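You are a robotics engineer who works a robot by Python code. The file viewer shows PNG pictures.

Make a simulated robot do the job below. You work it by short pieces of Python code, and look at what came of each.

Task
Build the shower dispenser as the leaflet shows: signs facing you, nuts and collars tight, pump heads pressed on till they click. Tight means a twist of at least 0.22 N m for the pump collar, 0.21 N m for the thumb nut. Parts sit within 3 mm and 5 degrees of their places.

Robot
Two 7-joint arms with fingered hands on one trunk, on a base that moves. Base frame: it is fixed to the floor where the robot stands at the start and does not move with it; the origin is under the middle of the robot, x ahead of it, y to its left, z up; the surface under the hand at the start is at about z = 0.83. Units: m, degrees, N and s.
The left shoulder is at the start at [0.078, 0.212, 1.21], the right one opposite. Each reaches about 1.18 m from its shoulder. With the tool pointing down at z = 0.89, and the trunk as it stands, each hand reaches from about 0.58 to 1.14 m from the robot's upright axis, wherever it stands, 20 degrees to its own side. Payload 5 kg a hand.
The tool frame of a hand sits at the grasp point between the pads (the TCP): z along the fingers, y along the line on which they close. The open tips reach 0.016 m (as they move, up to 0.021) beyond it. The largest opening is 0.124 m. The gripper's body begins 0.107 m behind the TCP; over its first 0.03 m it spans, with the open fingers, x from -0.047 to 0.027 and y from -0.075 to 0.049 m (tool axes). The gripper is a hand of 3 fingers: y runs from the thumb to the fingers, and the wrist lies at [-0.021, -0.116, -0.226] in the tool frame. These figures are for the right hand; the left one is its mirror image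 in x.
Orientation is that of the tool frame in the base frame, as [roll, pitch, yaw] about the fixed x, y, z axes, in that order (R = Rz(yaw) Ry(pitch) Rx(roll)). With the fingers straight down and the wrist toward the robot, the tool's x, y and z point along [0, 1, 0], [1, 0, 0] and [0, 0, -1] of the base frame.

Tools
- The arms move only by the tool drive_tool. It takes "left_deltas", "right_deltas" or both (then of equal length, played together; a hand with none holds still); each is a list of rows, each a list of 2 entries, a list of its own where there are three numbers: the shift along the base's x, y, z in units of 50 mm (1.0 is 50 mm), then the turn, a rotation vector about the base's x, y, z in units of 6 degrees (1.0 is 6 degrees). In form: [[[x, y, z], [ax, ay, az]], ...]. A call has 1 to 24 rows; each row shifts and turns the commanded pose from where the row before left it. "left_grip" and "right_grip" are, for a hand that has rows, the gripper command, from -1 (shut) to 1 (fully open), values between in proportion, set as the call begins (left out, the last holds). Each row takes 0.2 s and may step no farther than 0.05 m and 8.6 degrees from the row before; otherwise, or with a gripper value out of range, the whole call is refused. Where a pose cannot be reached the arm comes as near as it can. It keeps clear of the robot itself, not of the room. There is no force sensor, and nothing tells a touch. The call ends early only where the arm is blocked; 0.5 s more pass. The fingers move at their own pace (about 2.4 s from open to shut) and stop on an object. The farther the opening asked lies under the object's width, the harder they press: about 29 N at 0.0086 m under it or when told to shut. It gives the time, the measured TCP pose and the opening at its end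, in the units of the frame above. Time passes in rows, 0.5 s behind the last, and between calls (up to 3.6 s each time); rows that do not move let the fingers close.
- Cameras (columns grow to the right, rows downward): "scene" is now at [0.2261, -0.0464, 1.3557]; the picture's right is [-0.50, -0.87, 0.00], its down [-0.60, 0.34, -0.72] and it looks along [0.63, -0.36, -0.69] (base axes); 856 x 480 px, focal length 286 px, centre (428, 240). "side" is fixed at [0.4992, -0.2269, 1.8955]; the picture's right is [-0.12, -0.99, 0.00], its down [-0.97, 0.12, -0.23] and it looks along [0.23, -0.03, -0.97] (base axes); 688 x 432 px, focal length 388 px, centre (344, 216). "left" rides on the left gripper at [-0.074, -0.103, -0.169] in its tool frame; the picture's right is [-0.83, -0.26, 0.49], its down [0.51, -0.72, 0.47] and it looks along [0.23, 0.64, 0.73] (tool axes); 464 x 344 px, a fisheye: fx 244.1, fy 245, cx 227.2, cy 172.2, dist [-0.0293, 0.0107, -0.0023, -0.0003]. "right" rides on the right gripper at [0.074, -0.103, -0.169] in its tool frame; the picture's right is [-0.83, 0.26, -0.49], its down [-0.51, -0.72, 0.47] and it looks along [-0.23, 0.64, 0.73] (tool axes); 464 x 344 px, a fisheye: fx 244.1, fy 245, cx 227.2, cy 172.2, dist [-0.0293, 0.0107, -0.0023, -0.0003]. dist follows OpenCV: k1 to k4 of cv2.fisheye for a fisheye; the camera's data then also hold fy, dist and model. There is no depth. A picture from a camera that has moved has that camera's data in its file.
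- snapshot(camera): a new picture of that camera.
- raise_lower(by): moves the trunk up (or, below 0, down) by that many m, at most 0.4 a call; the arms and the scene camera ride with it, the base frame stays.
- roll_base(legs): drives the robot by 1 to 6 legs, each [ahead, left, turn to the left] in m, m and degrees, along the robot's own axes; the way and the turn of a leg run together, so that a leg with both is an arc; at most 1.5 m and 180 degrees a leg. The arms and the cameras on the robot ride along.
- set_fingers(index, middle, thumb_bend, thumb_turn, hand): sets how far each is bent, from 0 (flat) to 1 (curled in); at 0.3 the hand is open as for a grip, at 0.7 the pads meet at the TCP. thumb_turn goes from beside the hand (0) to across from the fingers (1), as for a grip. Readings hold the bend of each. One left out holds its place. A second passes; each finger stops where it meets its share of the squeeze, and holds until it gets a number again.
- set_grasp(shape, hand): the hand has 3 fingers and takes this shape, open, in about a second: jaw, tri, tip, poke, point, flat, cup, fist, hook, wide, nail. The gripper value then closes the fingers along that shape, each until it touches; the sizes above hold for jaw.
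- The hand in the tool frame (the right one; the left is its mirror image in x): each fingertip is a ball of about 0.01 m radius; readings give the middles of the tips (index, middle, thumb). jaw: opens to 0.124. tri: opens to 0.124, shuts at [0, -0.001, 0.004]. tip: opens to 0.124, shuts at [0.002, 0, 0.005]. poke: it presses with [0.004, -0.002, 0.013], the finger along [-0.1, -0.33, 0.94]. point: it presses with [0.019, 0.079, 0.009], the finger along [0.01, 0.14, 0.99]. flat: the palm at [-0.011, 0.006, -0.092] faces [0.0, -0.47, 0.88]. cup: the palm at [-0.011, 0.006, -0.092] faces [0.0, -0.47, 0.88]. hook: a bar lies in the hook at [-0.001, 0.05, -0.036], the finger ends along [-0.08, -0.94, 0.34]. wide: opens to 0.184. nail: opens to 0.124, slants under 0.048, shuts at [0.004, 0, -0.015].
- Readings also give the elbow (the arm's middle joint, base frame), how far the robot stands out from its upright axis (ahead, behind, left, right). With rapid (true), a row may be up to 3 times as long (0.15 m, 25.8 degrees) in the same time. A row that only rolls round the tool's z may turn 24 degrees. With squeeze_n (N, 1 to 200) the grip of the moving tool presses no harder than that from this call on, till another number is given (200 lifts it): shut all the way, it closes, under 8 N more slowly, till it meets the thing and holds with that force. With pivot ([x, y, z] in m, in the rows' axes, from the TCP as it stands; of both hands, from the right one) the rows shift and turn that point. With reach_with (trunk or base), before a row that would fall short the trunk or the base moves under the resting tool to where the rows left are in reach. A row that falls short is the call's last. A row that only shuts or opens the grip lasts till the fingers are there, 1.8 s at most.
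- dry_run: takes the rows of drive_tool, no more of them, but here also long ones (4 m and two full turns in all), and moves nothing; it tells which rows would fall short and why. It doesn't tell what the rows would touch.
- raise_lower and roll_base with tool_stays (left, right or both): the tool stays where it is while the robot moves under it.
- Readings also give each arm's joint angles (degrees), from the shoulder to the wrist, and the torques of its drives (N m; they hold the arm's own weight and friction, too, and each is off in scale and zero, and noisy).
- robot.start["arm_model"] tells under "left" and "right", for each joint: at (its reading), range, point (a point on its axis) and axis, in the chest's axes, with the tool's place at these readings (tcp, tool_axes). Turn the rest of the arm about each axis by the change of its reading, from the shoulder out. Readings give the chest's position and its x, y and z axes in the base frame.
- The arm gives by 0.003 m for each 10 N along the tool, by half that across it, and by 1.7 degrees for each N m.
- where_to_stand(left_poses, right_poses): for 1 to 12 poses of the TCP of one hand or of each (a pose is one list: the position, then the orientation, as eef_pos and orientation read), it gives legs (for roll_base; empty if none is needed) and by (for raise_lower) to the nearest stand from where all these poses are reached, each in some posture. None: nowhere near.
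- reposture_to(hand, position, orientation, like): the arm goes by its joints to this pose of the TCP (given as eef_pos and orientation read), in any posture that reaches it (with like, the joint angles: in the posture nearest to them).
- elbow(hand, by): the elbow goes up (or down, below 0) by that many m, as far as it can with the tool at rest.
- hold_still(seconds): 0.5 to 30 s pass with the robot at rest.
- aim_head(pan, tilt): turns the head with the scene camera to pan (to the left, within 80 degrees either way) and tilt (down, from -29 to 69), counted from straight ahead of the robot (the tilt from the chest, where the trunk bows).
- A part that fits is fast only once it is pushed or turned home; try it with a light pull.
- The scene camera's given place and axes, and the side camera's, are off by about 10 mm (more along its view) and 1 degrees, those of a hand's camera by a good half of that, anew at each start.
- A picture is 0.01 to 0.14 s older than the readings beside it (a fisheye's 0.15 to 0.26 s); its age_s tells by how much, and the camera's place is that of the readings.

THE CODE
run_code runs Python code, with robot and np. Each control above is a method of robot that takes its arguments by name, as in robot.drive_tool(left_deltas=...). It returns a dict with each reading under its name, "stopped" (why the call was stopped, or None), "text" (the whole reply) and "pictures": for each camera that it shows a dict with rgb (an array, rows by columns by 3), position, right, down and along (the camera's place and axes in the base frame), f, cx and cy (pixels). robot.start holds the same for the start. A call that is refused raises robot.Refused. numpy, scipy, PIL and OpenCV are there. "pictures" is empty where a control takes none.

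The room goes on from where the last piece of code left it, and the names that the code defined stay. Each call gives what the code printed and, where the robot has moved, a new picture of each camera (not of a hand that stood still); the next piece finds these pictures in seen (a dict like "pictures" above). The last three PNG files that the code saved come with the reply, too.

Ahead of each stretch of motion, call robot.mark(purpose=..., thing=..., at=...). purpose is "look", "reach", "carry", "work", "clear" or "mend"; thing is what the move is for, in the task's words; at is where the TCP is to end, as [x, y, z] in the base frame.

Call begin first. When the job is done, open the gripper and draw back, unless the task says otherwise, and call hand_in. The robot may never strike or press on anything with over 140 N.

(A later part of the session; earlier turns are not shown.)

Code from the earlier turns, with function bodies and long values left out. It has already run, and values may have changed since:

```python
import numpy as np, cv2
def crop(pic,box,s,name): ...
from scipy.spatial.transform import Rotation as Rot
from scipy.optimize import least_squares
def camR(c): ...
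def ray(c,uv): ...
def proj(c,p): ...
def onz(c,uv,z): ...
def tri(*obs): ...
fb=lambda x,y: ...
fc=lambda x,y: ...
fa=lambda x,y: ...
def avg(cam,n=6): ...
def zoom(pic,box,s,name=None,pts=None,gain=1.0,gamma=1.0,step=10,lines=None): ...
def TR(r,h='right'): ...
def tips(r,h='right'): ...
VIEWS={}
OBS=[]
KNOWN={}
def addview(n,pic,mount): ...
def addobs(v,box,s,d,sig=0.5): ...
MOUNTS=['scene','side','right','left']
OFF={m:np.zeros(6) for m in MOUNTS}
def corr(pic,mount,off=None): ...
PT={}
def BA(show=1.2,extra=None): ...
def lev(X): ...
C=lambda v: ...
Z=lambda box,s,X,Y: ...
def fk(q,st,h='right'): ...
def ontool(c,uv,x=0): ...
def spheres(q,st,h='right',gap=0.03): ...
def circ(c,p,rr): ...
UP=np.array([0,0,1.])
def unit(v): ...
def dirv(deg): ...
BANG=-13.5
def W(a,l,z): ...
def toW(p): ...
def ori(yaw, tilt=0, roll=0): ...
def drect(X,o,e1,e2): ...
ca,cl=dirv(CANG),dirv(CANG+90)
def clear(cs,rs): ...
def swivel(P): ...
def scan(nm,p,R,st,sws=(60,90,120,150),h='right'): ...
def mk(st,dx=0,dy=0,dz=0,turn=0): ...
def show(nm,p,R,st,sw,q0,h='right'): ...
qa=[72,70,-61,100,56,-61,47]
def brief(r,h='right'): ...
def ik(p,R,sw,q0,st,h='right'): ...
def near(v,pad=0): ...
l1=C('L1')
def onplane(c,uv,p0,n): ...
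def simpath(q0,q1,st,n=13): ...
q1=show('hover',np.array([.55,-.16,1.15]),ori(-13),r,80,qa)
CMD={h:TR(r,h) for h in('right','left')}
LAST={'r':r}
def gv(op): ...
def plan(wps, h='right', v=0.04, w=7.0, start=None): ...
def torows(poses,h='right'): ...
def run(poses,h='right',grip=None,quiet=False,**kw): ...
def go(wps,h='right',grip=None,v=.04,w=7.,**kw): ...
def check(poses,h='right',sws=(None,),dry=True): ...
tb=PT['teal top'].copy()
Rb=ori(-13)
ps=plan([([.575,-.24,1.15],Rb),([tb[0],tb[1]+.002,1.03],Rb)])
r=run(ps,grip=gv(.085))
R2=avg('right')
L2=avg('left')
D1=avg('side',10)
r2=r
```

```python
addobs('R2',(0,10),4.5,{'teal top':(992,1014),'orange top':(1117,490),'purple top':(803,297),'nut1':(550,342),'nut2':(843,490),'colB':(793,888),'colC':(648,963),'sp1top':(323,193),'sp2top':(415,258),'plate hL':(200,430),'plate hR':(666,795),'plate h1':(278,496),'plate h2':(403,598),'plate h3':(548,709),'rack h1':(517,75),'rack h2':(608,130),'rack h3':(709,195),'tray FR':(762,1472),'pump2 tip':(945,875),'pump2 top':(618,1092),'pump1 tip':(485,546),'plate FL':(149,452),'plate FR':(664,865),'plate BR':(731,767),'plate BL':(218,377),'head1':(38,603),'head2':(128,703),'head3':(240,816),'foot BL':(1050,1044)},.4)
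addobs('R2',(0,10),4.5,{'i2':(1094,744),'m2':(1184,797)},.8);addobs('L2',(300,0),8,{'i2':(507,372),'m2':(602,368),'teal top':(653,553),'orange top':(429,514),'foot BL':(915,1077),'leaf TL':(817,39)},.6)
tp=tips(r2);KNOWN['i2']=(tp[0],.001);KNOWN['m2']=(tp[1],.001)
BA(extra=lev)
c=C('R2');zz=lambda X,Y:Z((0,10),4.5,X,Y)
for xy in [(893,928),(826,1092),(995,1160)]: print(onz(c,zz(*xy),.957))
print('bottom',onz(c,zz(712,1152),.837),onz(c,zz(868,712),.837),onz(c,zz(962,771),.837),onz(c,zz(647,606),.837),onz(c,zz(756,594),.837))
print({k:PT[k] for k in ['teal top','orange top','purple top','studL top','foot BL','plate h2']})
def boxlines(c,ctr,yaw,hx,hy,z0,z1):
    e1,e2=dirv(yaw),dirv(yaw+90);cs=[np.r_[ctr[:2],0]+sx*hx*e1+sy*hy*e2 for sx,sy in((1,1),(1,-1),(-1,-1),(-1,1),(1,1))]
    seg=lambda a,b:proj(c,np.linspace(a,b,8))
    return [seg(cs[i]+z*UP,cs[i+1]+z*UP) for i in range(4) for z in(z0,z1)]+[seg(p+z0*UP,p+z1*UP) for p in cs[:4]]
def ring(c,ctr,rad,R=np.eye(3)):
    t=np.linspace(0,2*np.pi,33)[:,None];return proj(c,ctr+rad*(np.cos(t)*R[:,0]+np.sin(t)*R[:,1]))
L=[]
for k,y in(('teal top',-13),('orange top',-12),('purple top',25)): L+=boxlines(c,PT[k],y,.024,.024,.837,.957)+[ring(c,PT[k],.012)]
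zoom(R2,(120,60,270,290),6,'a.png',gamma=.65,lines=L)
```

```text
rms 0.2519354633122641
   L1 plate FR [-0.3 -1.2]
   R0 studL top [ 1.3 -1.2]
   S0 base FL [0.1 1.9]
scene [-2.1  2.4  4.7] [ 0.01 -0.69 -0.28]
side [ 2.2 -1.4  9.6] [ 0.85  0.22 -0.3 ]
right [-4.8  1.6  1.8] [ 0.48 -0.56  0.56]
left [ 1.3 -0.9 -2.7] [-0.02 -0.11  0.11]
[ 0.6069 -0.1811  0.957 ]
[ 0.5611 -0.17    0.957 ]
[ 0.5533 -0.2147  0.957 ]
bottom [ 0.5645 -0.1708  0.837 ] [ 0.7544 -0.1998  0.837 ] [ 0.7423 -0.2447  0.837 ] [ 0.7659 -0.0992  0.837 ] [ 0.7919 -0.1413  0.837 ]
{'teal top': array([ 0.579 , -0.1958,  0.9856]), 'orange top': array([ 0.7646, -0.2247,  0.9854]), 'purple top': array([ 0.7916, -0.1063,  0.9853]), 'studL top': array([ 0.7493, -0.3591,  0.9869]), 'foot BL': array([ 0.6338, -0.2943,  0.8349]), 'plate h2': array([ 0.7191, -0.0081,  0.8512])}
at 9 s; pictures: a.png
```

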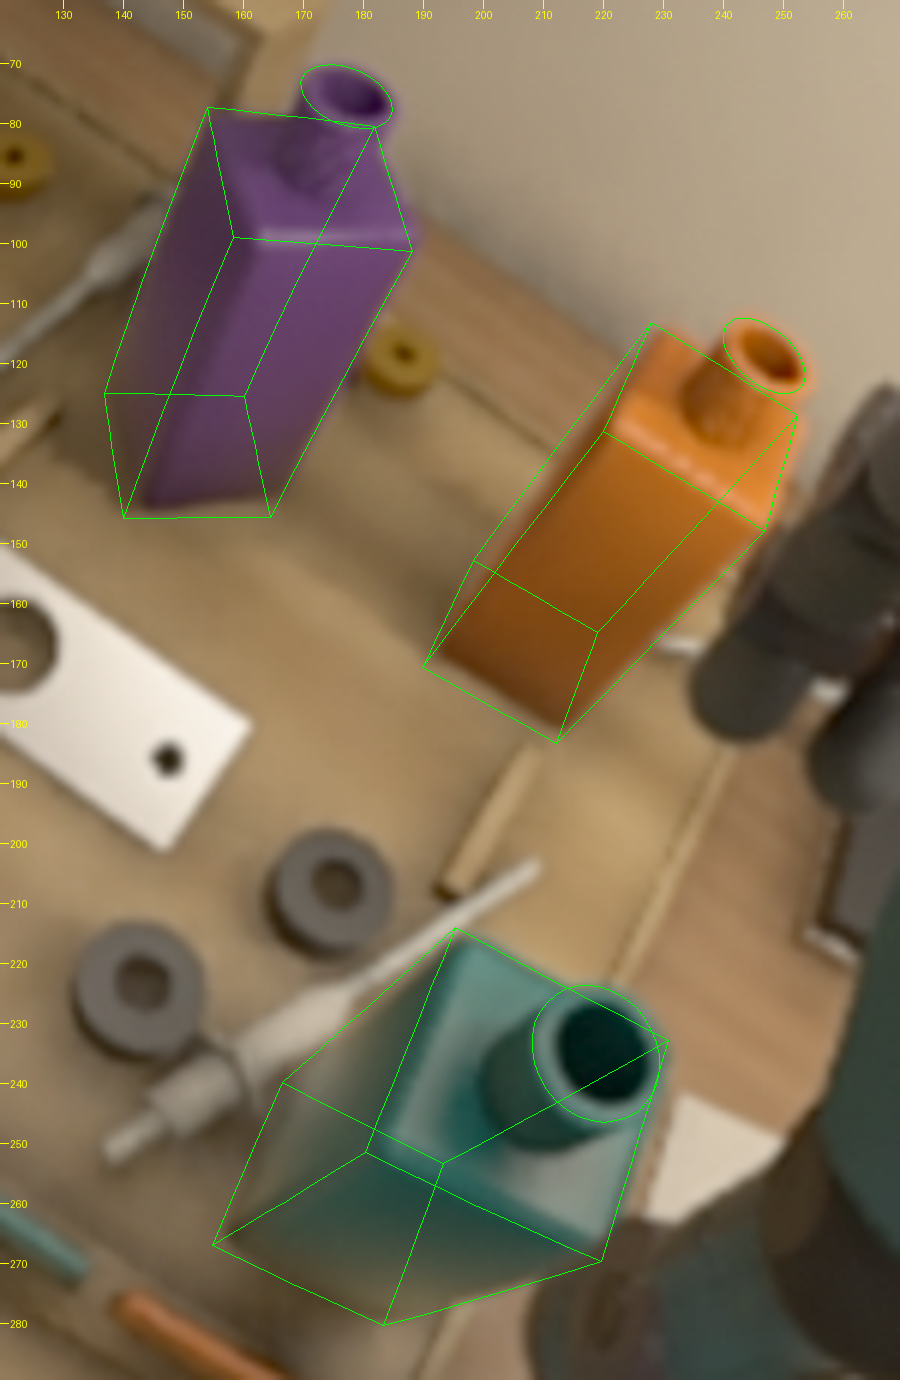

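```python
VOFF={}
def BA(show=1.2,extra=None):
    from scipy.sparse import lil_matrix
    cnt={}
    for o in OBS: cnt[o[1]]=cnt.get(o[1],0)+1
    names=sorted(k for k in cnt if cnt[k]>=2 or k in KNOWN); ob=[o for o in OBS if o[1] in names]
    for k in names:
        if k not in PT: PT[k]=KNOWN[k][0].copy() if k in KNOWN else tri(*[(corr(*VIEWS[v]),uv) for v,kk,uv,s in ob if kk==k])[0]
    vs=sorted({o[0] for o in ob}); ix={k:i for i,k in enumerate(names)}; byv={v:[o for o in ob if o[0]==v] for v in vs}
    pre={v:([ix[o[1]] for o in byv[v]],np.array([o[2] for o in byv[v]]),np.array([o[3] for o in byv[v]])[:,None]) for v in vs}
    x0=np.concatenate([OFF[m] for m in MOUNTS]+[PT[k] for k in names]+[VOFF.get(v,np.zeros(6)) for v in vs])
    def res(x,det=False):
        out=[];X=x[24:24+3*len(names)].reshape(-1,3);Vv=x[24+3*len(names):].reshape(-1,6);dd=[]
        for i,m in enumerate(MOUNTS): out.append(x[6*i:6*i+6]/((1 if i<2 else .6)*np.array([.007,.007,.014,.012,.012,.012])))
        for j,v in enumerate(vs):
            pic,m=VIEWS[v];i=MOUNTS.index(m); c=corr(pic,m,x[6*i:6*i+6]+Vv[j])
            out.append(Vv[j]/(np.array([.0006]*3+[.002]*3)*(.05 if m=='side' else 1)))
            e=proj(c,X[pre[v][0]])-pre[v][1]; t=(e/pre[v][2]).ravel(); out.append(t*np.sqrt(2/(1+np.sqrt(1+t*t))))
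            if det: dd+=[(v,o[1],ee) for o,ee in zip(byv[v],e)]
        for k,(p,s) in KNOWN.items():
            if k in ix: out.append((X[ix[k]]-p)/s)
        if extra: out.append(extra({k:X[ix[k]] for k in names}))
        return dd if det else np.concatenate(out)
    s=least_squares(res,x0,x_scale=.01,max_nfev=12)
    for i,m in enumerate(MOUNTS): OFF[m]=s.x[6*i:6*i+6]
    for k in names: PT[k]=s.x[24+3*ix[k]:27+3*ix[k]]
    for v,o in zip(vs,s.x[24+3*len(names):].reshape(-1,6)): VOFF[v]=o
    dd=res(s.x,True); print('rms',np.sqrt(np.mean([e**2 for v,k,e in dd])))
    for v,k,e in dd:
        if np.linalg.norm(e)>show: print('  ',v,k,e.round(1))
    for m in MOUNTS: print(m,(OFF[m][:3]*1000).round(1),np.degrees(OFF[m][3:]).round(2))
C=lambda v:corr(VIEWS[v][0],VIEWS[v][1],OFF[VIEWS[v][1]]+VOFF.get(v,0))
BA(extra=lev)
for v in VOFF: print(v,(VOFF[v][:3]*1000).round(1),np.degrees(VOFF[v][3:]).round(2))
print({k:PT[k] for k in ['teal top','orange top','purple top','studL top','foot BL','plate h2']})
tb=PT['teal top'].copy();Rb=ori(-12.5); g=np.r_[tb[:2],.943]+Rb[:,0]*.002
def hold(n=1,h='right',grip=None,**kw): return run([CMD[h]]*n,h,grip,**kw)
r=go([(g,Rb,.025)])
r=hold(1,grip=-1,squeeze_n=15); print(r['right_fingertips'])
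```

```text
rms 0.29024181152255385
   L1 plate BR [0.2 1.5]
   L1 plate FR [-0.2 -2.2]
   R0 studL top [ 1.2 -1.2]
   S0 base FL [0.1 1.8]
scene [-2.5  2.2  5. ] [ 0.01 -0.65 -0.28]
side [ 2.  -2.3  9.5] [ 0.83  0.25 -0.28]
right [-4.6  1.3  2.1] [ 0.44 -0.54  0.55]
left [ 1.2 -1.  -2.4] [-0.04 -0.08  0.11]
D0 [ 0. -0.  0.] [ 0.  0. -0.]
L1 [ 0.  -0.  -0.1] [0.   0.02 0.  ]
L2 [-0.   0.   0.1] [-0.01 -0.03  0.01]
R0 [ 0.4 -0.1 -0.2] [0.05 0.07 0.05]
R1 [0.1 0.1 0.1] [-0.02 -0.01  0.01]
R2 [-0.6 -0.   0.2] [ 0.   -0.1  -0.01]
S0 [-0.  -0.  -0.1] [-0.01 -0.01  0.03]
S1 [0.1 0.2 0.2] [-0.    0.02 -0.05]
S2 [-0.1 -0.1 -0.1] [ 0.01 -0.03  0.01]
{'teal top': array([ 0.5795, -0.196 ,  0.9853]), 'orange top': array([ 0.7652, -0.225 ,  0.9851]), 'purple top': array([ 0.7922, -0.1066,  0.985 ]), 'studL top': array([ 0.7498, -0.3596,  0.9867]), 'foot BL': array([ 0.6343, -0.2947,  0.8346]), 'plate h2': array([ 0.7196, -0.0084,  0.8508])}
stopped: None | t 10.0 | pos [0.5803, -0.1941, 0.9413] [-179.5, 0.2, 77.6] gap 0.0859 bend [0.43, 0.42, 0.42, 0.99]
  q [45.6, 50.0, -55.4, 124.0, -156.6, 87.7, -108.4] elbow [0.225, -0.5604, 1.1213] chest [-0.0094, -0.0006, 1.375] pitch 8.7
  clear {'leaf': 0.048} sw 67
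  off cmd mm [ 0.4 -0.  -1.7] deg [-0.09  0.53  0.1 ]
stopped: None | t 12.3 | pos [0.5802, -0.1942, 0.9411] [-179.5, 0.2, 77.6] gap 0.0451 bend [0.57, 0.57, 0.55, 1.0]
  q [45.6, 50.0, -55.4, 124.0, -156.6, 87.7, -108.3] elbow [0.2264, -0.5574, 1.1195] chest [-0.0092, -0.0006, 1.3749] pitch 8.7
  clear {'leaf': 0.048} sw 67
  off cmd mm [ 0.3 -0.1 -1.9] deg [-0.09  0.53  0.1 ]
[[0.0093, 0.0301, 0.005], [-0.0147, 0.0308, 0.0058], [0.0, -0.0349, 0.0031]]
at 12 s; pictures: scene, right, side
```

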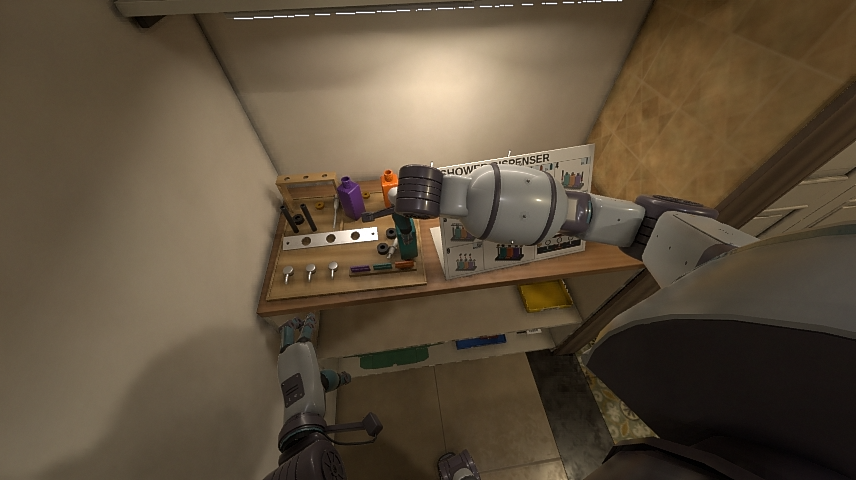

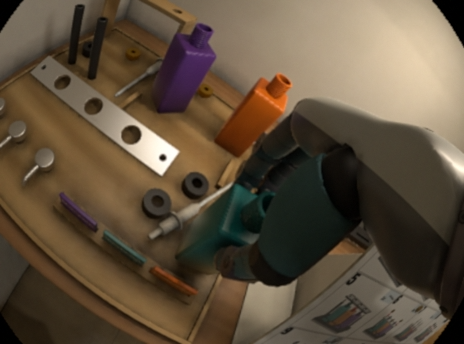

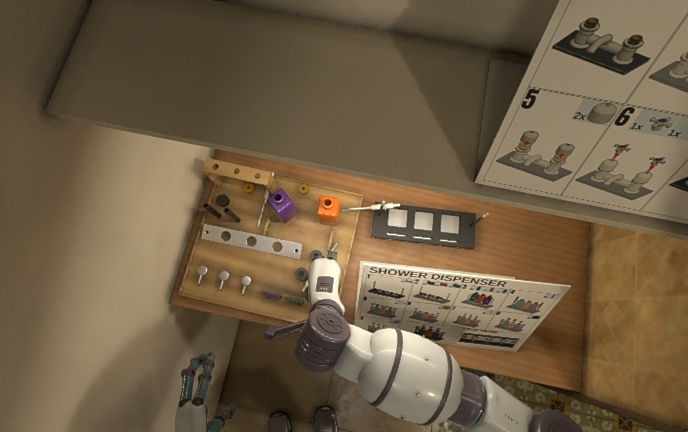

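```python
Rw=ori(BANG)
def bottlepath():
    return plan([(CMD['right'][0]+[0,0,.05],None,.025),(W(-.095,.255,1.025),Rw),(W(-.075,.19,1.025),Rw),(W(-.06,0,1.025),Rw),(W(-.04,-.215,1.02),Rw),(W(-.03,-.215,.96),Rw,.025)])
ps=bottlepath();check(ps,sws=(None,90,110))
q=np.array(r['right_joint angles'])
for sw in (67,80,95,110):
    q,e,es=ik(*CMD['right'],sw,q,r);print(sw,q.round(0),fk(q,r)[2][3],{k:round(float(v),3) for k,v in clear(*spheres(q,r)).items() if v<.1})
    qq=q.copy();wl=[]
    for p,R in ps:
        qq,e,es=ik(p,R,None,qq,r);c=clear(*spheres(qq,r));wl.append((c['leaf'],c['right'],c['shelf'],swivel(fk(qq,r)[2])))
    wl=np.array(wl);print('   min',wl.min(0),'end sw',wl[-1,3],qq.round(0))
```

```text
check sw None n 21 end q [  40.   79.  -44.   87. -115.   43. -154.] sw 93 err 0.0 {'leaf': (0.032, 20), 'shelf': (0.079, 16), 'back': (0.077, 20), 'right': (0.035, 18)}
check sw 90 n 21 end q [  34.   78.  -36.   87. -116.   45. -155.] sw 90 err 0.0 {'leaf': (0.032, 20), 'back': (0.077, 20), 'right': (0.038, 18)}
check sw 110 n 21 end q [ 107.   81. -123.   87. -109.   32. -146.] sw 110 err 0.0 {'leaf': (0.032, 20), 'shelf': (0.079, 16), 'back': (0.077, 20), 'right': (0.034, 17)}
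  dry: every row is in reach
67 [  45.   50.  -55.  124. -157.   88. -109.] [ 0.2231 -0.5595  1.1179] {'leaf': 0.048}
   min [ 0.0319  0.0347  0.0793 64.2417] end sw 92.62345675591278 [  39.   79.  -43.   87. -115.   43. -154.]
80 [  61.   55.  -75.  124. -153.   83.  -98.] [ 0.2587 -0.5827  1.1945] {'leaf': 0.048}
   min [ 0.0319  0.0334  0.079  77.7811] end sw 99.37919571955388 [  61.   81.  -70.   87. -112.   39. -151.]
95 [  84.   55. -101.  124. -149.   76.  -86.] [ 0.3005 -0.5851  1.287 ] {'leaf': 0.048}
   min [ 0.0319  0.0334  0.0788 93.7232] end sw 105.2912987614857 [  88.   82. -101.   87. -110.   35. -148.]
110 [ 103.   50. -124.  124. -146.   68.  -74.] [ 0.3399 -0.5612  1.3773] {'leaf': 0.048}
   min [  0.0319   0.0349   0.0785 104.5598] end sw 112.2663073702594 [ 114.   80. -132.   87. -108.   30. -145.]
at 12 s; pictures: scene, side
```

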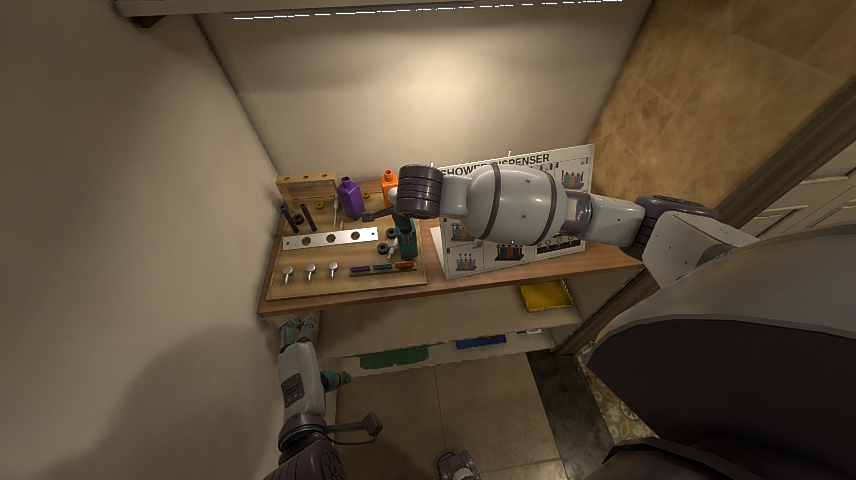

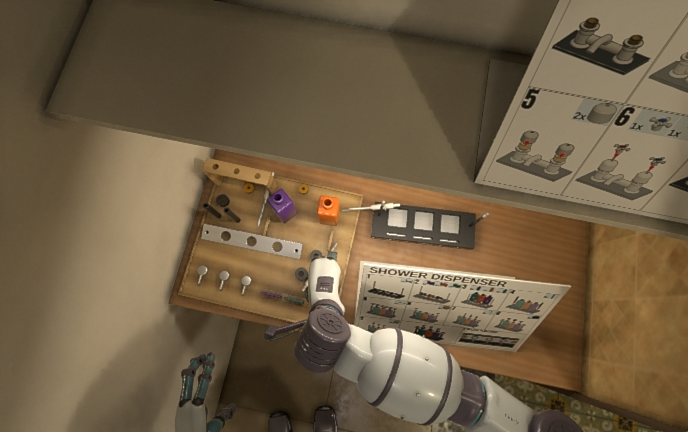

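```python
spot=W(0.0,-.2,.9385)
robot.mark(purpose="carry",thing="teal bottle, set aside to free the orange sign",at=spot.tolist())
r=robot.elbow(hand='right',by=0.25);LAST['r']=r;brief(r)
ps=plan([(CMD['right'][0]+[0,0,.05],None,.025),(W(-.095,.255,1.025),Rw),(W(-.075,.19,1.025),Rw),(W(-.06,0,1.025),Rw),(W(-.055,-.17,1.025),Rw),(W(0,-.2,1.0),Rw),(W(0,-.2,.955),Rw,.025)])
check(ps)
```

```text
stopped: None | t 15.3 | pos [0.5803, -0.194, 0.9411] [-179.8, 0.2, 77.4] gap 0.0445 bend [0.57, 0.57, 0.56, 1.0]
  q [102.1, 50.6, -122.8, 124.2, -146.3, 69.3, -74.4] elbow [0.3411, -0.5615, 1.3716] chest [-0.0086, -0.0004, 1.3744] pitch 8.9
  clear {'leaf': 0.049} sw 109
check sw None n 21 end q [ 110.   75. -129.   83. -106.   29. -145.] sw 114 err 0.0 {'leaf': (0.033, 7), 'back': (0.048, 19), 'right': (0.047, 16)}
  dry: every row is in reach
at 15 s; pictures: scene, side
```

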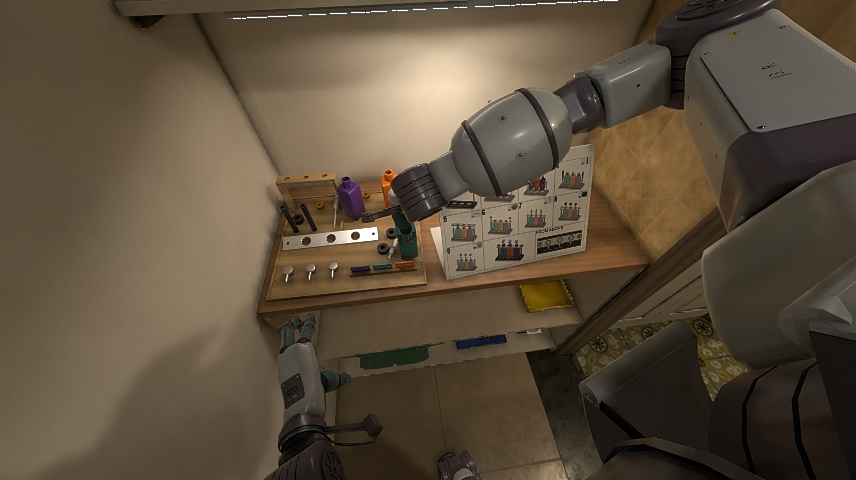

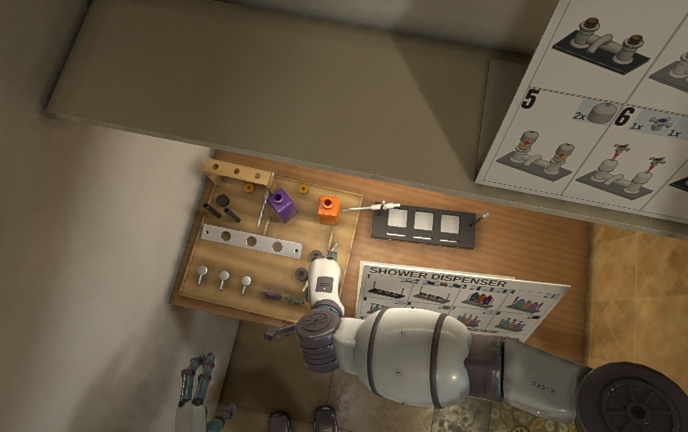

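```python
r=run(ps)
R3=avg('right',4)
zoom(R3,(0,0,464,344),3,'a.png',gamma=.65,step=20)
```

```text
stopped: None | t 19.9 | pos [0.6741, -0.6737, 0.955] [-179.9, 0.1, 76.2] gap 0.0445 bend [0.57, 0.57, 0.56, 1.0]
  q [107.0, 76.2, -124.1, 83.3, -107.3, 30.8, -144.9] elbow [0.1543, -0.6684, 1.3729] chest [-0.007, 0.0001, 1.3743] pitch 9.1
  clear {'leaf': 0.045, 'back': 0.049, 'right': 0.063} sw 112
  off cmd mm [-0.   3.2  0. ] deg [-0.07  0.12 -0.3 ]
at 20 s; pictures: scene, right, side, a.png
```

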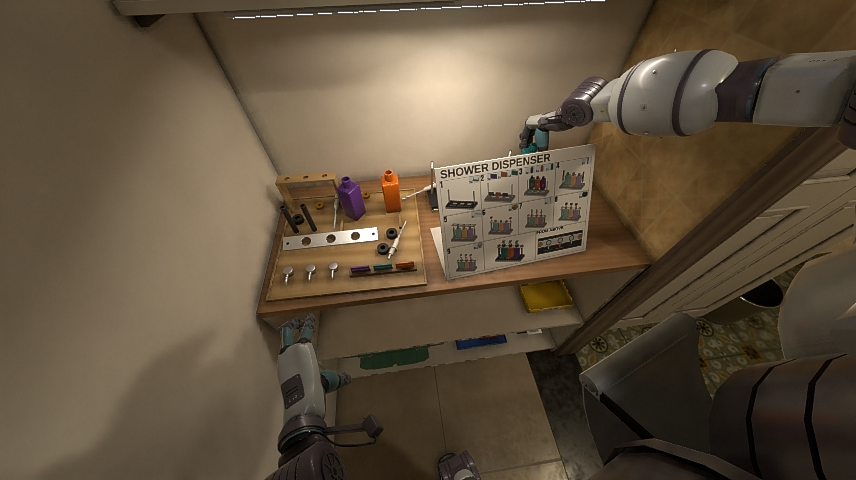

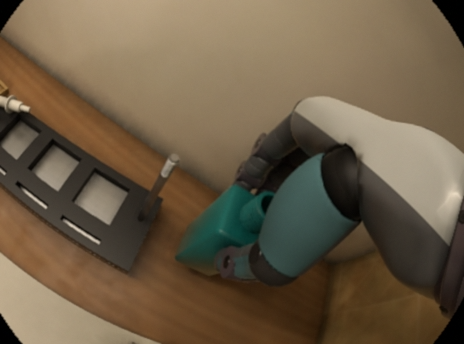

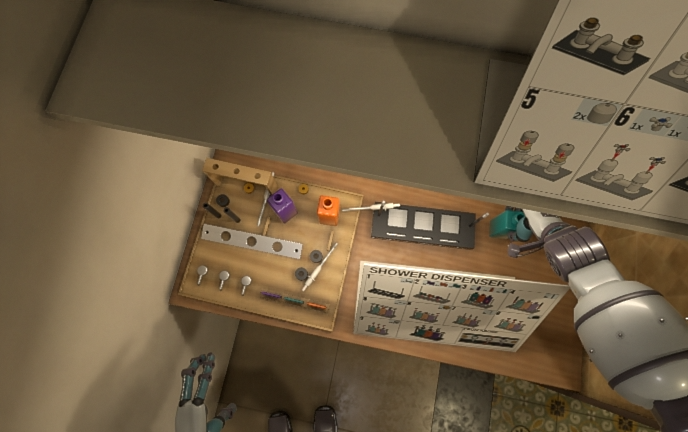

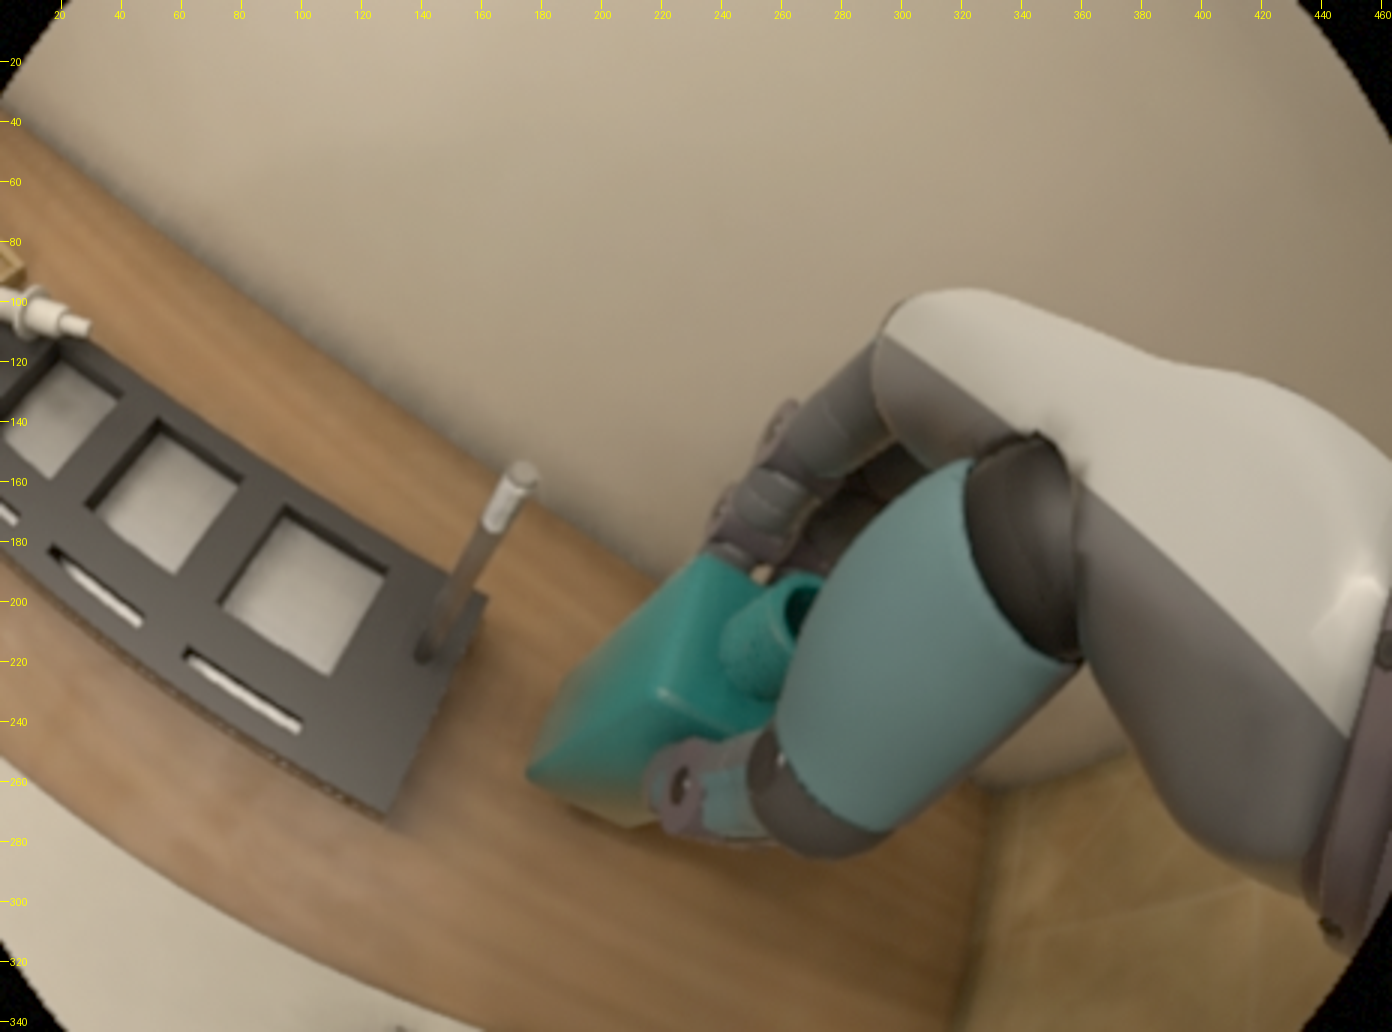

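```python
addview('R3',R3,'right');r3=r
r=go([(W(0,-.2,.9362),Rw,.012)]); tealpose=TR(r)
robot.mark(purpose="clear",thing="teal bottle",at=W(-.03,-.2,1.03).tolist())
r=hold(1,grip=gv(.08),quiet=True)
ps=plan([(W(-.003,-.2,1.02),Rw,.03),(W(-.03,-.12,1.035),ori(BANG,-8)),(W(-.04,-.02,1.0),ori(BANG,-15))]);check(ps)
robot.mark(purpose="reach",thing="teal sign (passing over the slots)",at=[.55,-.109,.865])
r=run(ps)
print(r['right_fingertips'])
R4=avg('right',4);addview('R4',R4,'right');r4=r
zoom(R3,(0,80,200,290),6.5,'a.png',gamma=.65)
zoom(R4,(60,110,320,344),5.5,'b.png',gamma=.65)
```

```text
stopped: None | t 20.9 | pos [0.6734, -0.6748, 0.9361] [-180.0, 0.1, 76.2] gap 0.0445 bend [0.57, 0.57, 0.56, 1.0]
  q [105.0, 75.4, -124.2, 82.3, -108.1, 28.8, -143.6] elbow [0.161, -0.6653, 1.3654] chest [-0.0072, 0.0002, 1.3743] pitch 9.1
  clear {'leaf': 0.029, 'back': 0.049, 'right': 0.065} sw 114
  off cmd mm [-0.7  2.1 -0.1] deg [-0.1   0.02 -0.3 ]
check sw None n 10 end q [ 112.   67. -122.   93. -103.   53. -134.] sw 108 err 0.0 {'leaf': (0.036, 0), 'shelf': (0.047, 5), 'back': (0.049, 0), 'right': (0.054, 2)}
  dry: every row is in reach
stopped: None | t 25.0 | pos [0.6769, -0.4923, 0.9993] [-164.9, 0.1, 76.6] gap 0.0785 bend [0.44, 0.44, 0.45, 1.0]
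  q [111.2, 66.4, -122.0, 93.0, -102.6, 52.9, -134.0] elbow [0.2306, -0.6416, 1.4026] chest [-0.0098, -0.0006, 1.3757] pitch 8.7
  clear {'leaf': 0.083, 'shelf': 0.054, 'back': 0.081, 'right': 0.089} sw 108
  off cmd mm [-0.3  0.2 -0.7] deg [-0.07  0.12  0.1 ]
[[0.0091, 0.0493, 0.0059], [-0.016, 0.0502, 0.0041], [0.0004, -0.0511, 0.0036]]
at 25 s; pictures: scene, right, side, a.png, b.png
```

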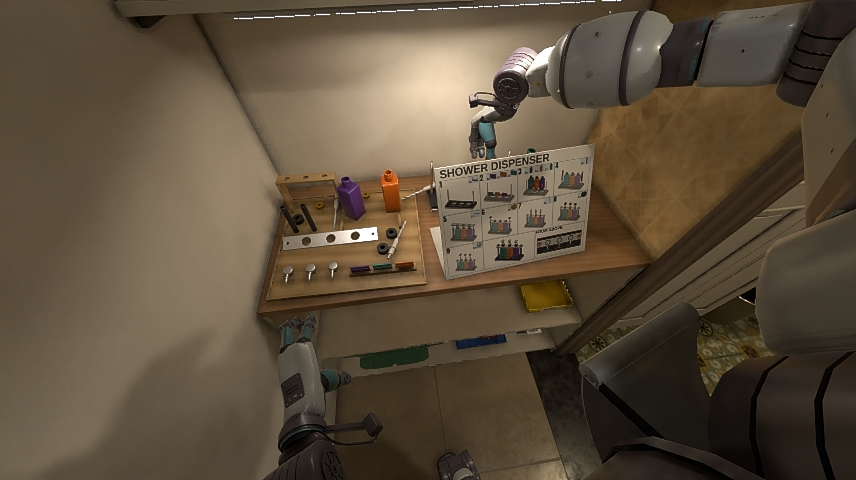

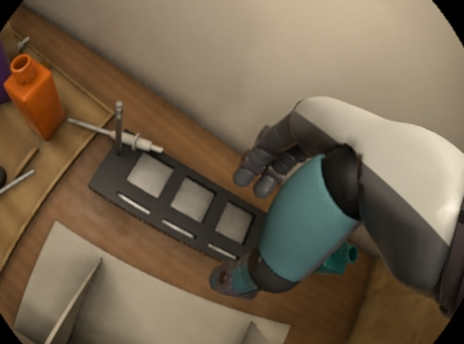

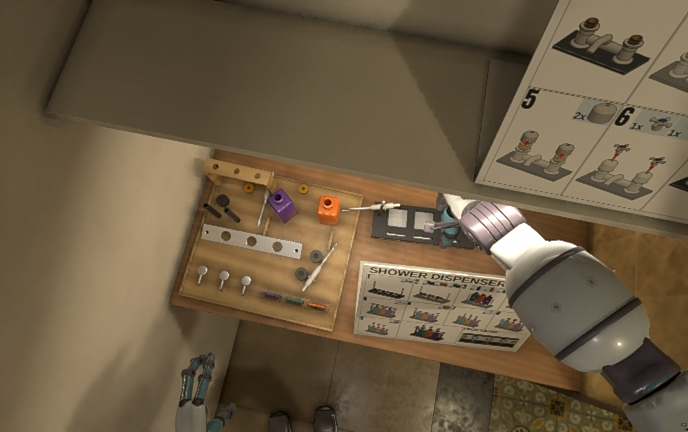

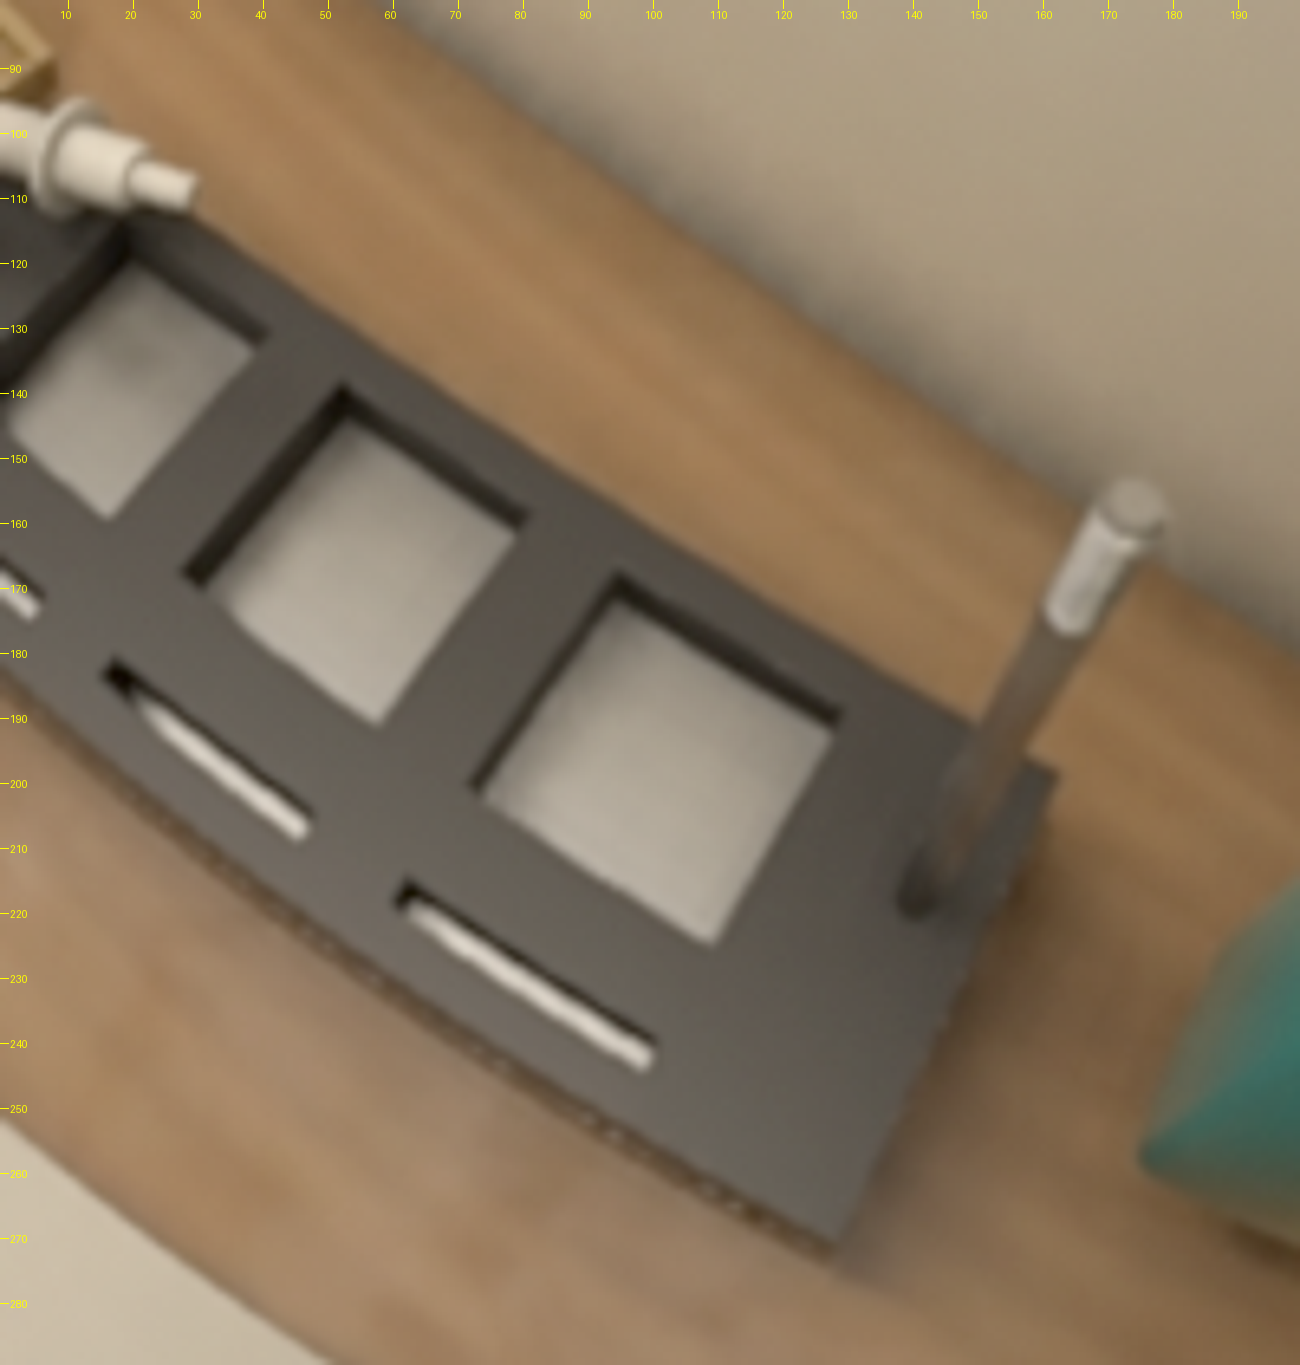

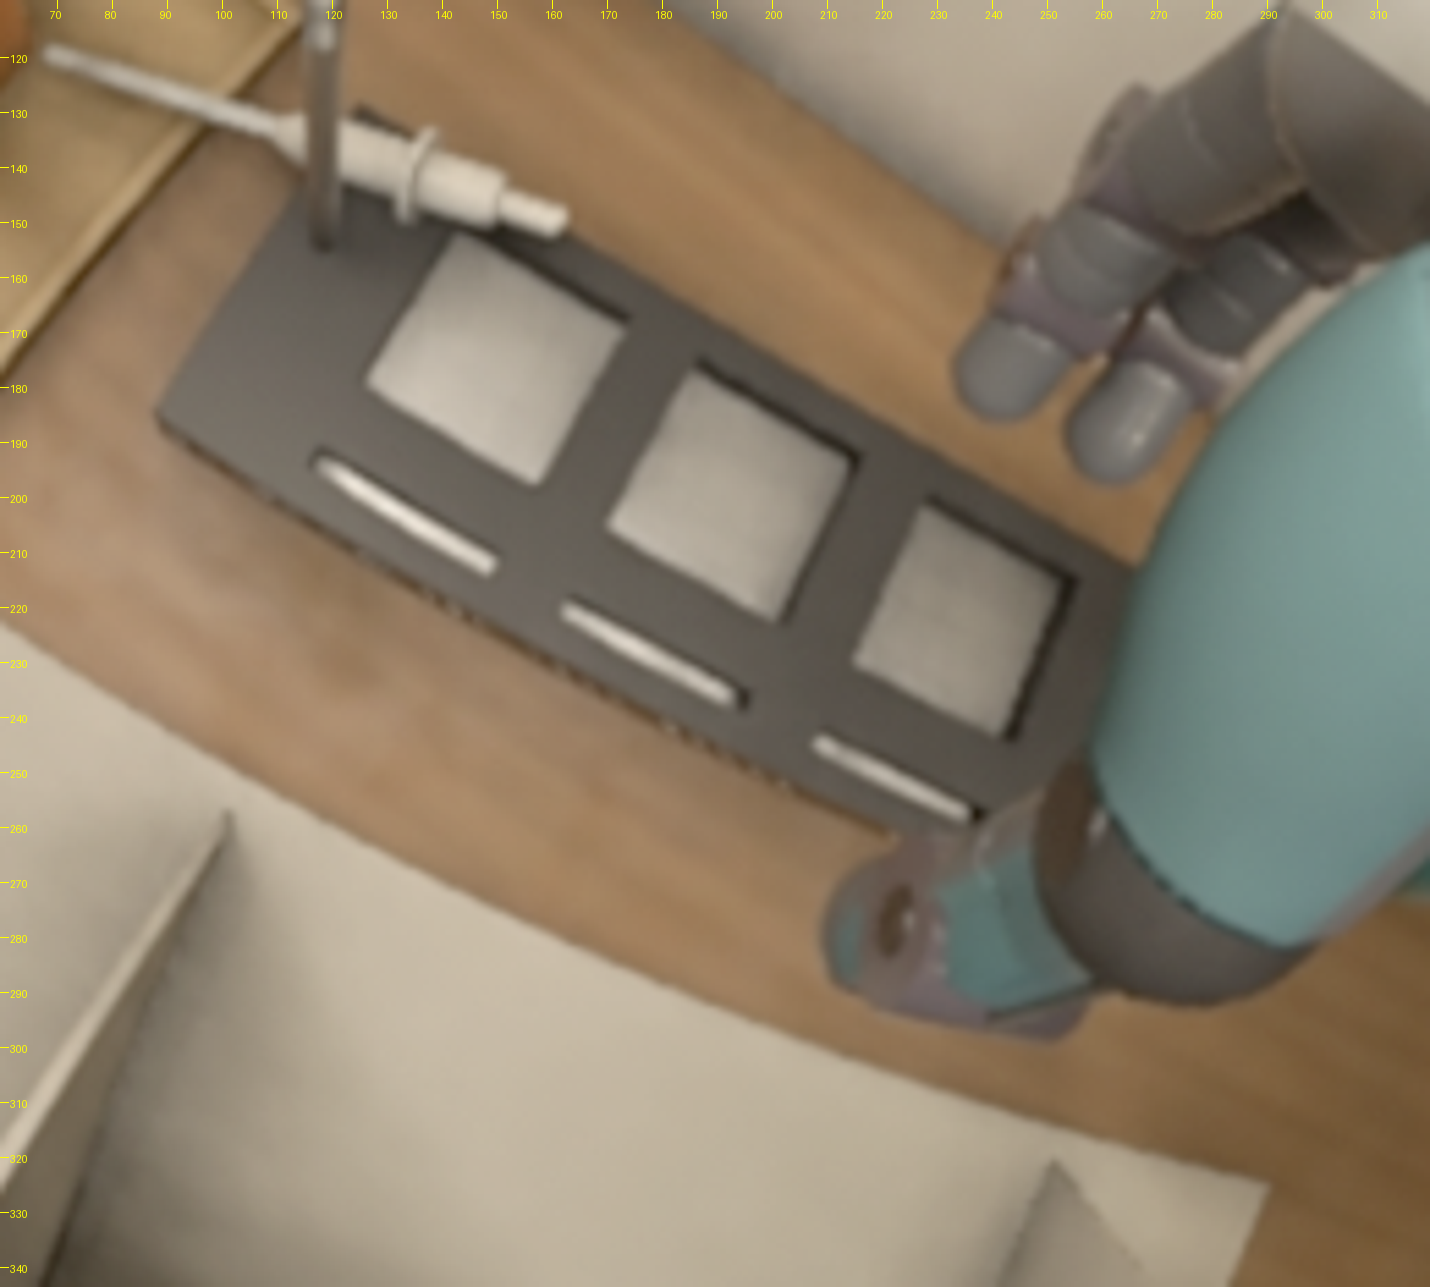

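```python
addobs('R3',(0,80),6.5,{'p3 BL':(617,570),'p3 BR':(846,711),'p3 FR':(711,946),'p3 FL':(468,787),'p2 BL':(342,381),'p2 BR':(531,513),'p2 FR':(377,726),'p2 FL':(180,572),'p1 BR':(270,329),'p1 FR':(106,519),'s3 BL':(408,874),'s3 FL':(391,904),'s3 BR':(658,1042),'s3 FR':(644,1072),'s2 BL':(116,656),'s2 FL':(99,679),'s2 BR':(315,815),'s2 FR':(301,841),'studR top':(1136,506),'base BRt':(1059,774),'pump3 top':(193,192)},.4)
addobs('R4',(60,110),5.5,{'p1 BR':(634,317),'p1 FR':(538,486),'p1 FL':(365,381),'p2 BL':(697,355),'p2 BR':(863,455),'p2 FR':(782,625),'p2 FL':(606,525),'p3 BL':(928,494),'p3 BR':(1080,577),'p3 FR':(1013,744),'p3 FL':(851,662),'s2 BL':(570,596),'s2 FL':(560,617),'s2 BR':(751,692),'s2 FR':(742,712),'s3 BL':(818,731),'s3 FL':(810,750),'s3 BR':(988,808),'pump3 top':(565,222),'pump3 tip':(45,52),'foot BR':(1270,1184)},.4)
addobs('D1',(335,190),9.5,{'p1 FL':(501,339),'p1 FR':(677,359),'p2 FL':(749,369),'p2 FR':(930,389),'p3 FL':(1003,399),'p3 FR':(1184,420),'p3 BR':(1198,240),'p2 BR':(947,210),'studR top':(1451,229),'base BRt':(1338,225)},.5)
addobs('D0',(330,180),4,{'foot BR':(741,389)})
addobs('R4',(0,0),1,{'studL top':(119.3,104.5),'foot BL':(55.3,222),'orange top':(20.5,62)},1.0)
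def lev2(X):
    g=[k for k in X if k[:2] in('p1','p2','p3','s2','s3') and k[2]==' ']+['base BRt'];z=np.array([X[k][2] for k in g])
    z2=np.array([X[k][2] for k in('foot BL','foot BR')]);
    return np.r_[lev(X),(z-z.mean())/.0005,(z2-z2.mean())/.0005,(X['studL top'][2]-X['studR top'][2])/.0005]
BA(extra=lev2)
for v in('R3','R4'): print(v,(VOFF[v][:3]*1000).round(1),np.degrees(VOFF[v][3:]).round(2))
for k in sorted(PT):
    if k[:3] in('p1 ','p2 ','p3 ','s2 ','s3 ','stu','bas','foo') or k.startswith('pump3'): print(k,toW(PT[k]))
zt=PT['p2 FL'][2]
for k,xy in {'s1 BL':(319,448),'s1 FL':(308,466),'s1 BR':(498,560),'s1 FR':(488,579),'base FLt':(155,412)}.items(): print(k,toW(onz(C('R4'),Z((60,110),5.5,*xy),zt)))
print('pocket floor',toW(onplane(C('R3'),Z((0,80),6.5,620,601),PT['p3 BL'],dirv(BANG))),toW(onplane(C('R3'),Z((0,80),6.5,353,420),PT['p2 BL'],dirv(BANG))))
```

```text
rms 0.28701616937916935
   L1 plate BR [0.2 1.5]
   L1 plate FR [-0.2 -2.2]
   R0 studL top [ 1.3 -1.1]
   R4 foot BL [ 0.2 -1.3]
   S0 base FL [0.1 1.8]
scene [-2.3  1.9  4.8] [-0.03 -0.66 -0.29]
side [ 2.3 -2.5  8.6] [ 0.85  0.25 -0.35]
right [-4.6  1.3  2.2] [ 0.41 -0.55  0.54]
left [ 0.9 -1.1 -2.7] [-0.11 -0.07  0.16]
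R3 [ 0.3 -0.1 -0. ] [-0.03  0.05  0.06]
R4 [-0.5  0.1 -0.2] [-0.01 -0.12 -0.04]
base BRt [ 0.0361 -0.1379  0.8556]
base FL [-0.0607  0.1394  0.8375]
foot BL [-0.1279  0.1621  0.834 ]
foot BR [-0.123 -0.258  0.834]
p1 BR [0.0257 0.0471 0.8558]
p1 FL [-0.0254  0.0977  0.8555]
p1 FR [-0.0262  0.0474  0.8556]
p2 BL [0.0259 0.0268 0.8555]
p2 BR [ 0.0252 -0.0248  0.8557]
p2 FL [-0.0256  0.027   0.8555]
p2 FR [-0.0264 -0.0248  0.8554]
p3 BL [ 0.0248 -0.0458  0.8557]
p3 BR [ 0.0254 -0.0974  0.8556]
p3 FL [-0.0264 -0.0456  0.8555]
p3 FR [-0.0268 -0.0972  0.8555]
pump3 tip [0.0031 0.2267 0.8516]
pump3 top [0.0297 0.0734 0.8774]
s2 BL [-0.0458  0.0269  0.8555]
s2 BR [-0.0461 -0.0247  0.8555]
s2 FL [-0.0514  0.0268  0.8555]
s2 FR [-0.0515 -0.025   0.8554]
s3 BL [-0.0458 -0.045   0.8555]
s3 BR [-0.0462 -0.0972  0.8556]
s3 FL [-0.0518 -0.0452  0.8555]
studL top [0.0005 0.1258 0.9858]
studR top [-0.0008 -0.1246  0.9858]
s1 BL [-0.0457  0.099   0.8555]
s1 FL [-0.051   0.0991  0.8555]
s1 BR [-0.0469  0.0468  0.8555]
s1 FR [-0.0523  0.0468  0.8555]
base FLt [-0.0602  0.1398  0.8555]
pocket floor [ 0.0248 -0.0468  0.8454] [0.0259 0.025  0.8438]
at 25 s; pictures: none, as the robot has not moved
```

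```python
BC=W(-.0003,.0008,0);BANG=-13.8;Rw=ori(BANG);ZT=.8555;ZF=.8445
addobs('S0',(320,255),12,{'sgP L':(157,712),'sgP R':(478,663),'sgT L':(540,658),'sgT R':(843,607),'sgO L':(908,602),'sgO R':(1207,555)})
addobs('S2',(235,250),10,{'sgP L':(170,805),'sgP R':(466,676),'sgT L':(524,655),'sgT R':(797,532),'sgO L':(853,505),'sgO R':(1107,387)})
addobs('L1',(195,0),5.5,{'sgP L':(590,851),'sgP R':(752,835),'sgT L':(788,829),'sgT R':(950,815),'sgO L':(983,809),'sgO R':(1140,794)})
addobs('R2',(0,10),4.5,{'sgP L':(307,951),'sgP R':(438,1062),'sgT L':(463,1079),'sgT R':(604,1178),'sgO L':(628,1198),'sgO R':(783,1284)},.4)
def trip(k): return tri(*[(C(v),uv) for v,kk,uv,s in OBS if kk==k])
SG_={}
for n in 'PTO':
    a,b=trip('sg%s L'%n)[0],trip('sg%s R'%n)[0];SG_[n]=(a+b)/2;print(n,(a+b)/2,np.linalg.norm(a-b),np.degrees(np.arctan2(a[1]-b[1],a[0]-b[0]))-90)
v=SG_['P']-SG_['O'];HANG=np.degrees(np.arctan2(v[1],v[0]))-90;print(HANG)
Rs=ori(HANG,-18)
ps=plan([(W(-.05,.1,1.025),ori(BANG,-15)),(W(-.075,.23,1.025),ori(BANG,-15)),(W(-.17,.30,.99),Rs),(SG_['T']+.012*ca+[0,0,.045],Rs)]);check(ps)
r=run(ps,grip=gv(.03));print(r['right_fingertips'])
r=robot.set_fingers(index=.76,middle=.76,thumb_bend=.5,hand='right');LAST['r']=r;print(r['right_bend'],r['right_fingertips'])
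L3=avg('left',4)
zoom(L3,(270,30,440,190),7,'a.png',gamma=.6,pts=proj(corr(L3,'left'),tips(r)))
```

```text
P [ 0.5704 -0.0534  0.8725] 0.05029722600497956 -20.631077974371422
T [ 0.5499 -0.1093  0.8732] 0.04899200865323561 -18.985524880964377
O [ 0.5299 -0.1653  0.8741] 0.04998502865418607 -17.76006723965392
-19.91229912573729
check sw None n 14 end q [ 102.   39. -122.  115. -121.   67.  -73.] sw 110 err 0.0 {'leaf': (0.06, 5), 'shelf': (0.041, 3)}
  dry: every row is in reach
stopped: None | t 28.2 | pos [0.5611, -0.112, 0.9182] [-161.9, 0.2, 70.3] gap 0.0311 bend [0.61, 0.6, 0.6, 1.0]
  q [102.5, 39.2, -121.6, 115.3, -121.0, 66.6, -73.5] elbow [0.3999, -0.4905, 1.3815] chest [-0.0095, -0.0005, 1.3756] pitch 8.8
  clear {} sw 110
  off cmd mm [-0.2  1.   0. ] deg [-0.15  0.16  0.21]
[[0.0089, 0.024, 0.0054], [-0.0167, 0.0254, 0.0043], [0.0007, -0.0257, 0.0026]]
[0.75, 0.75, 0.59, 1.0] [[0.0081, -0.0016, -0.0042], [-0.0147, -0.0023, -0.007], [-0.0024, -0.0422, 0.0025]]
at 29 s; pictures: scene, right, side, a.png
```

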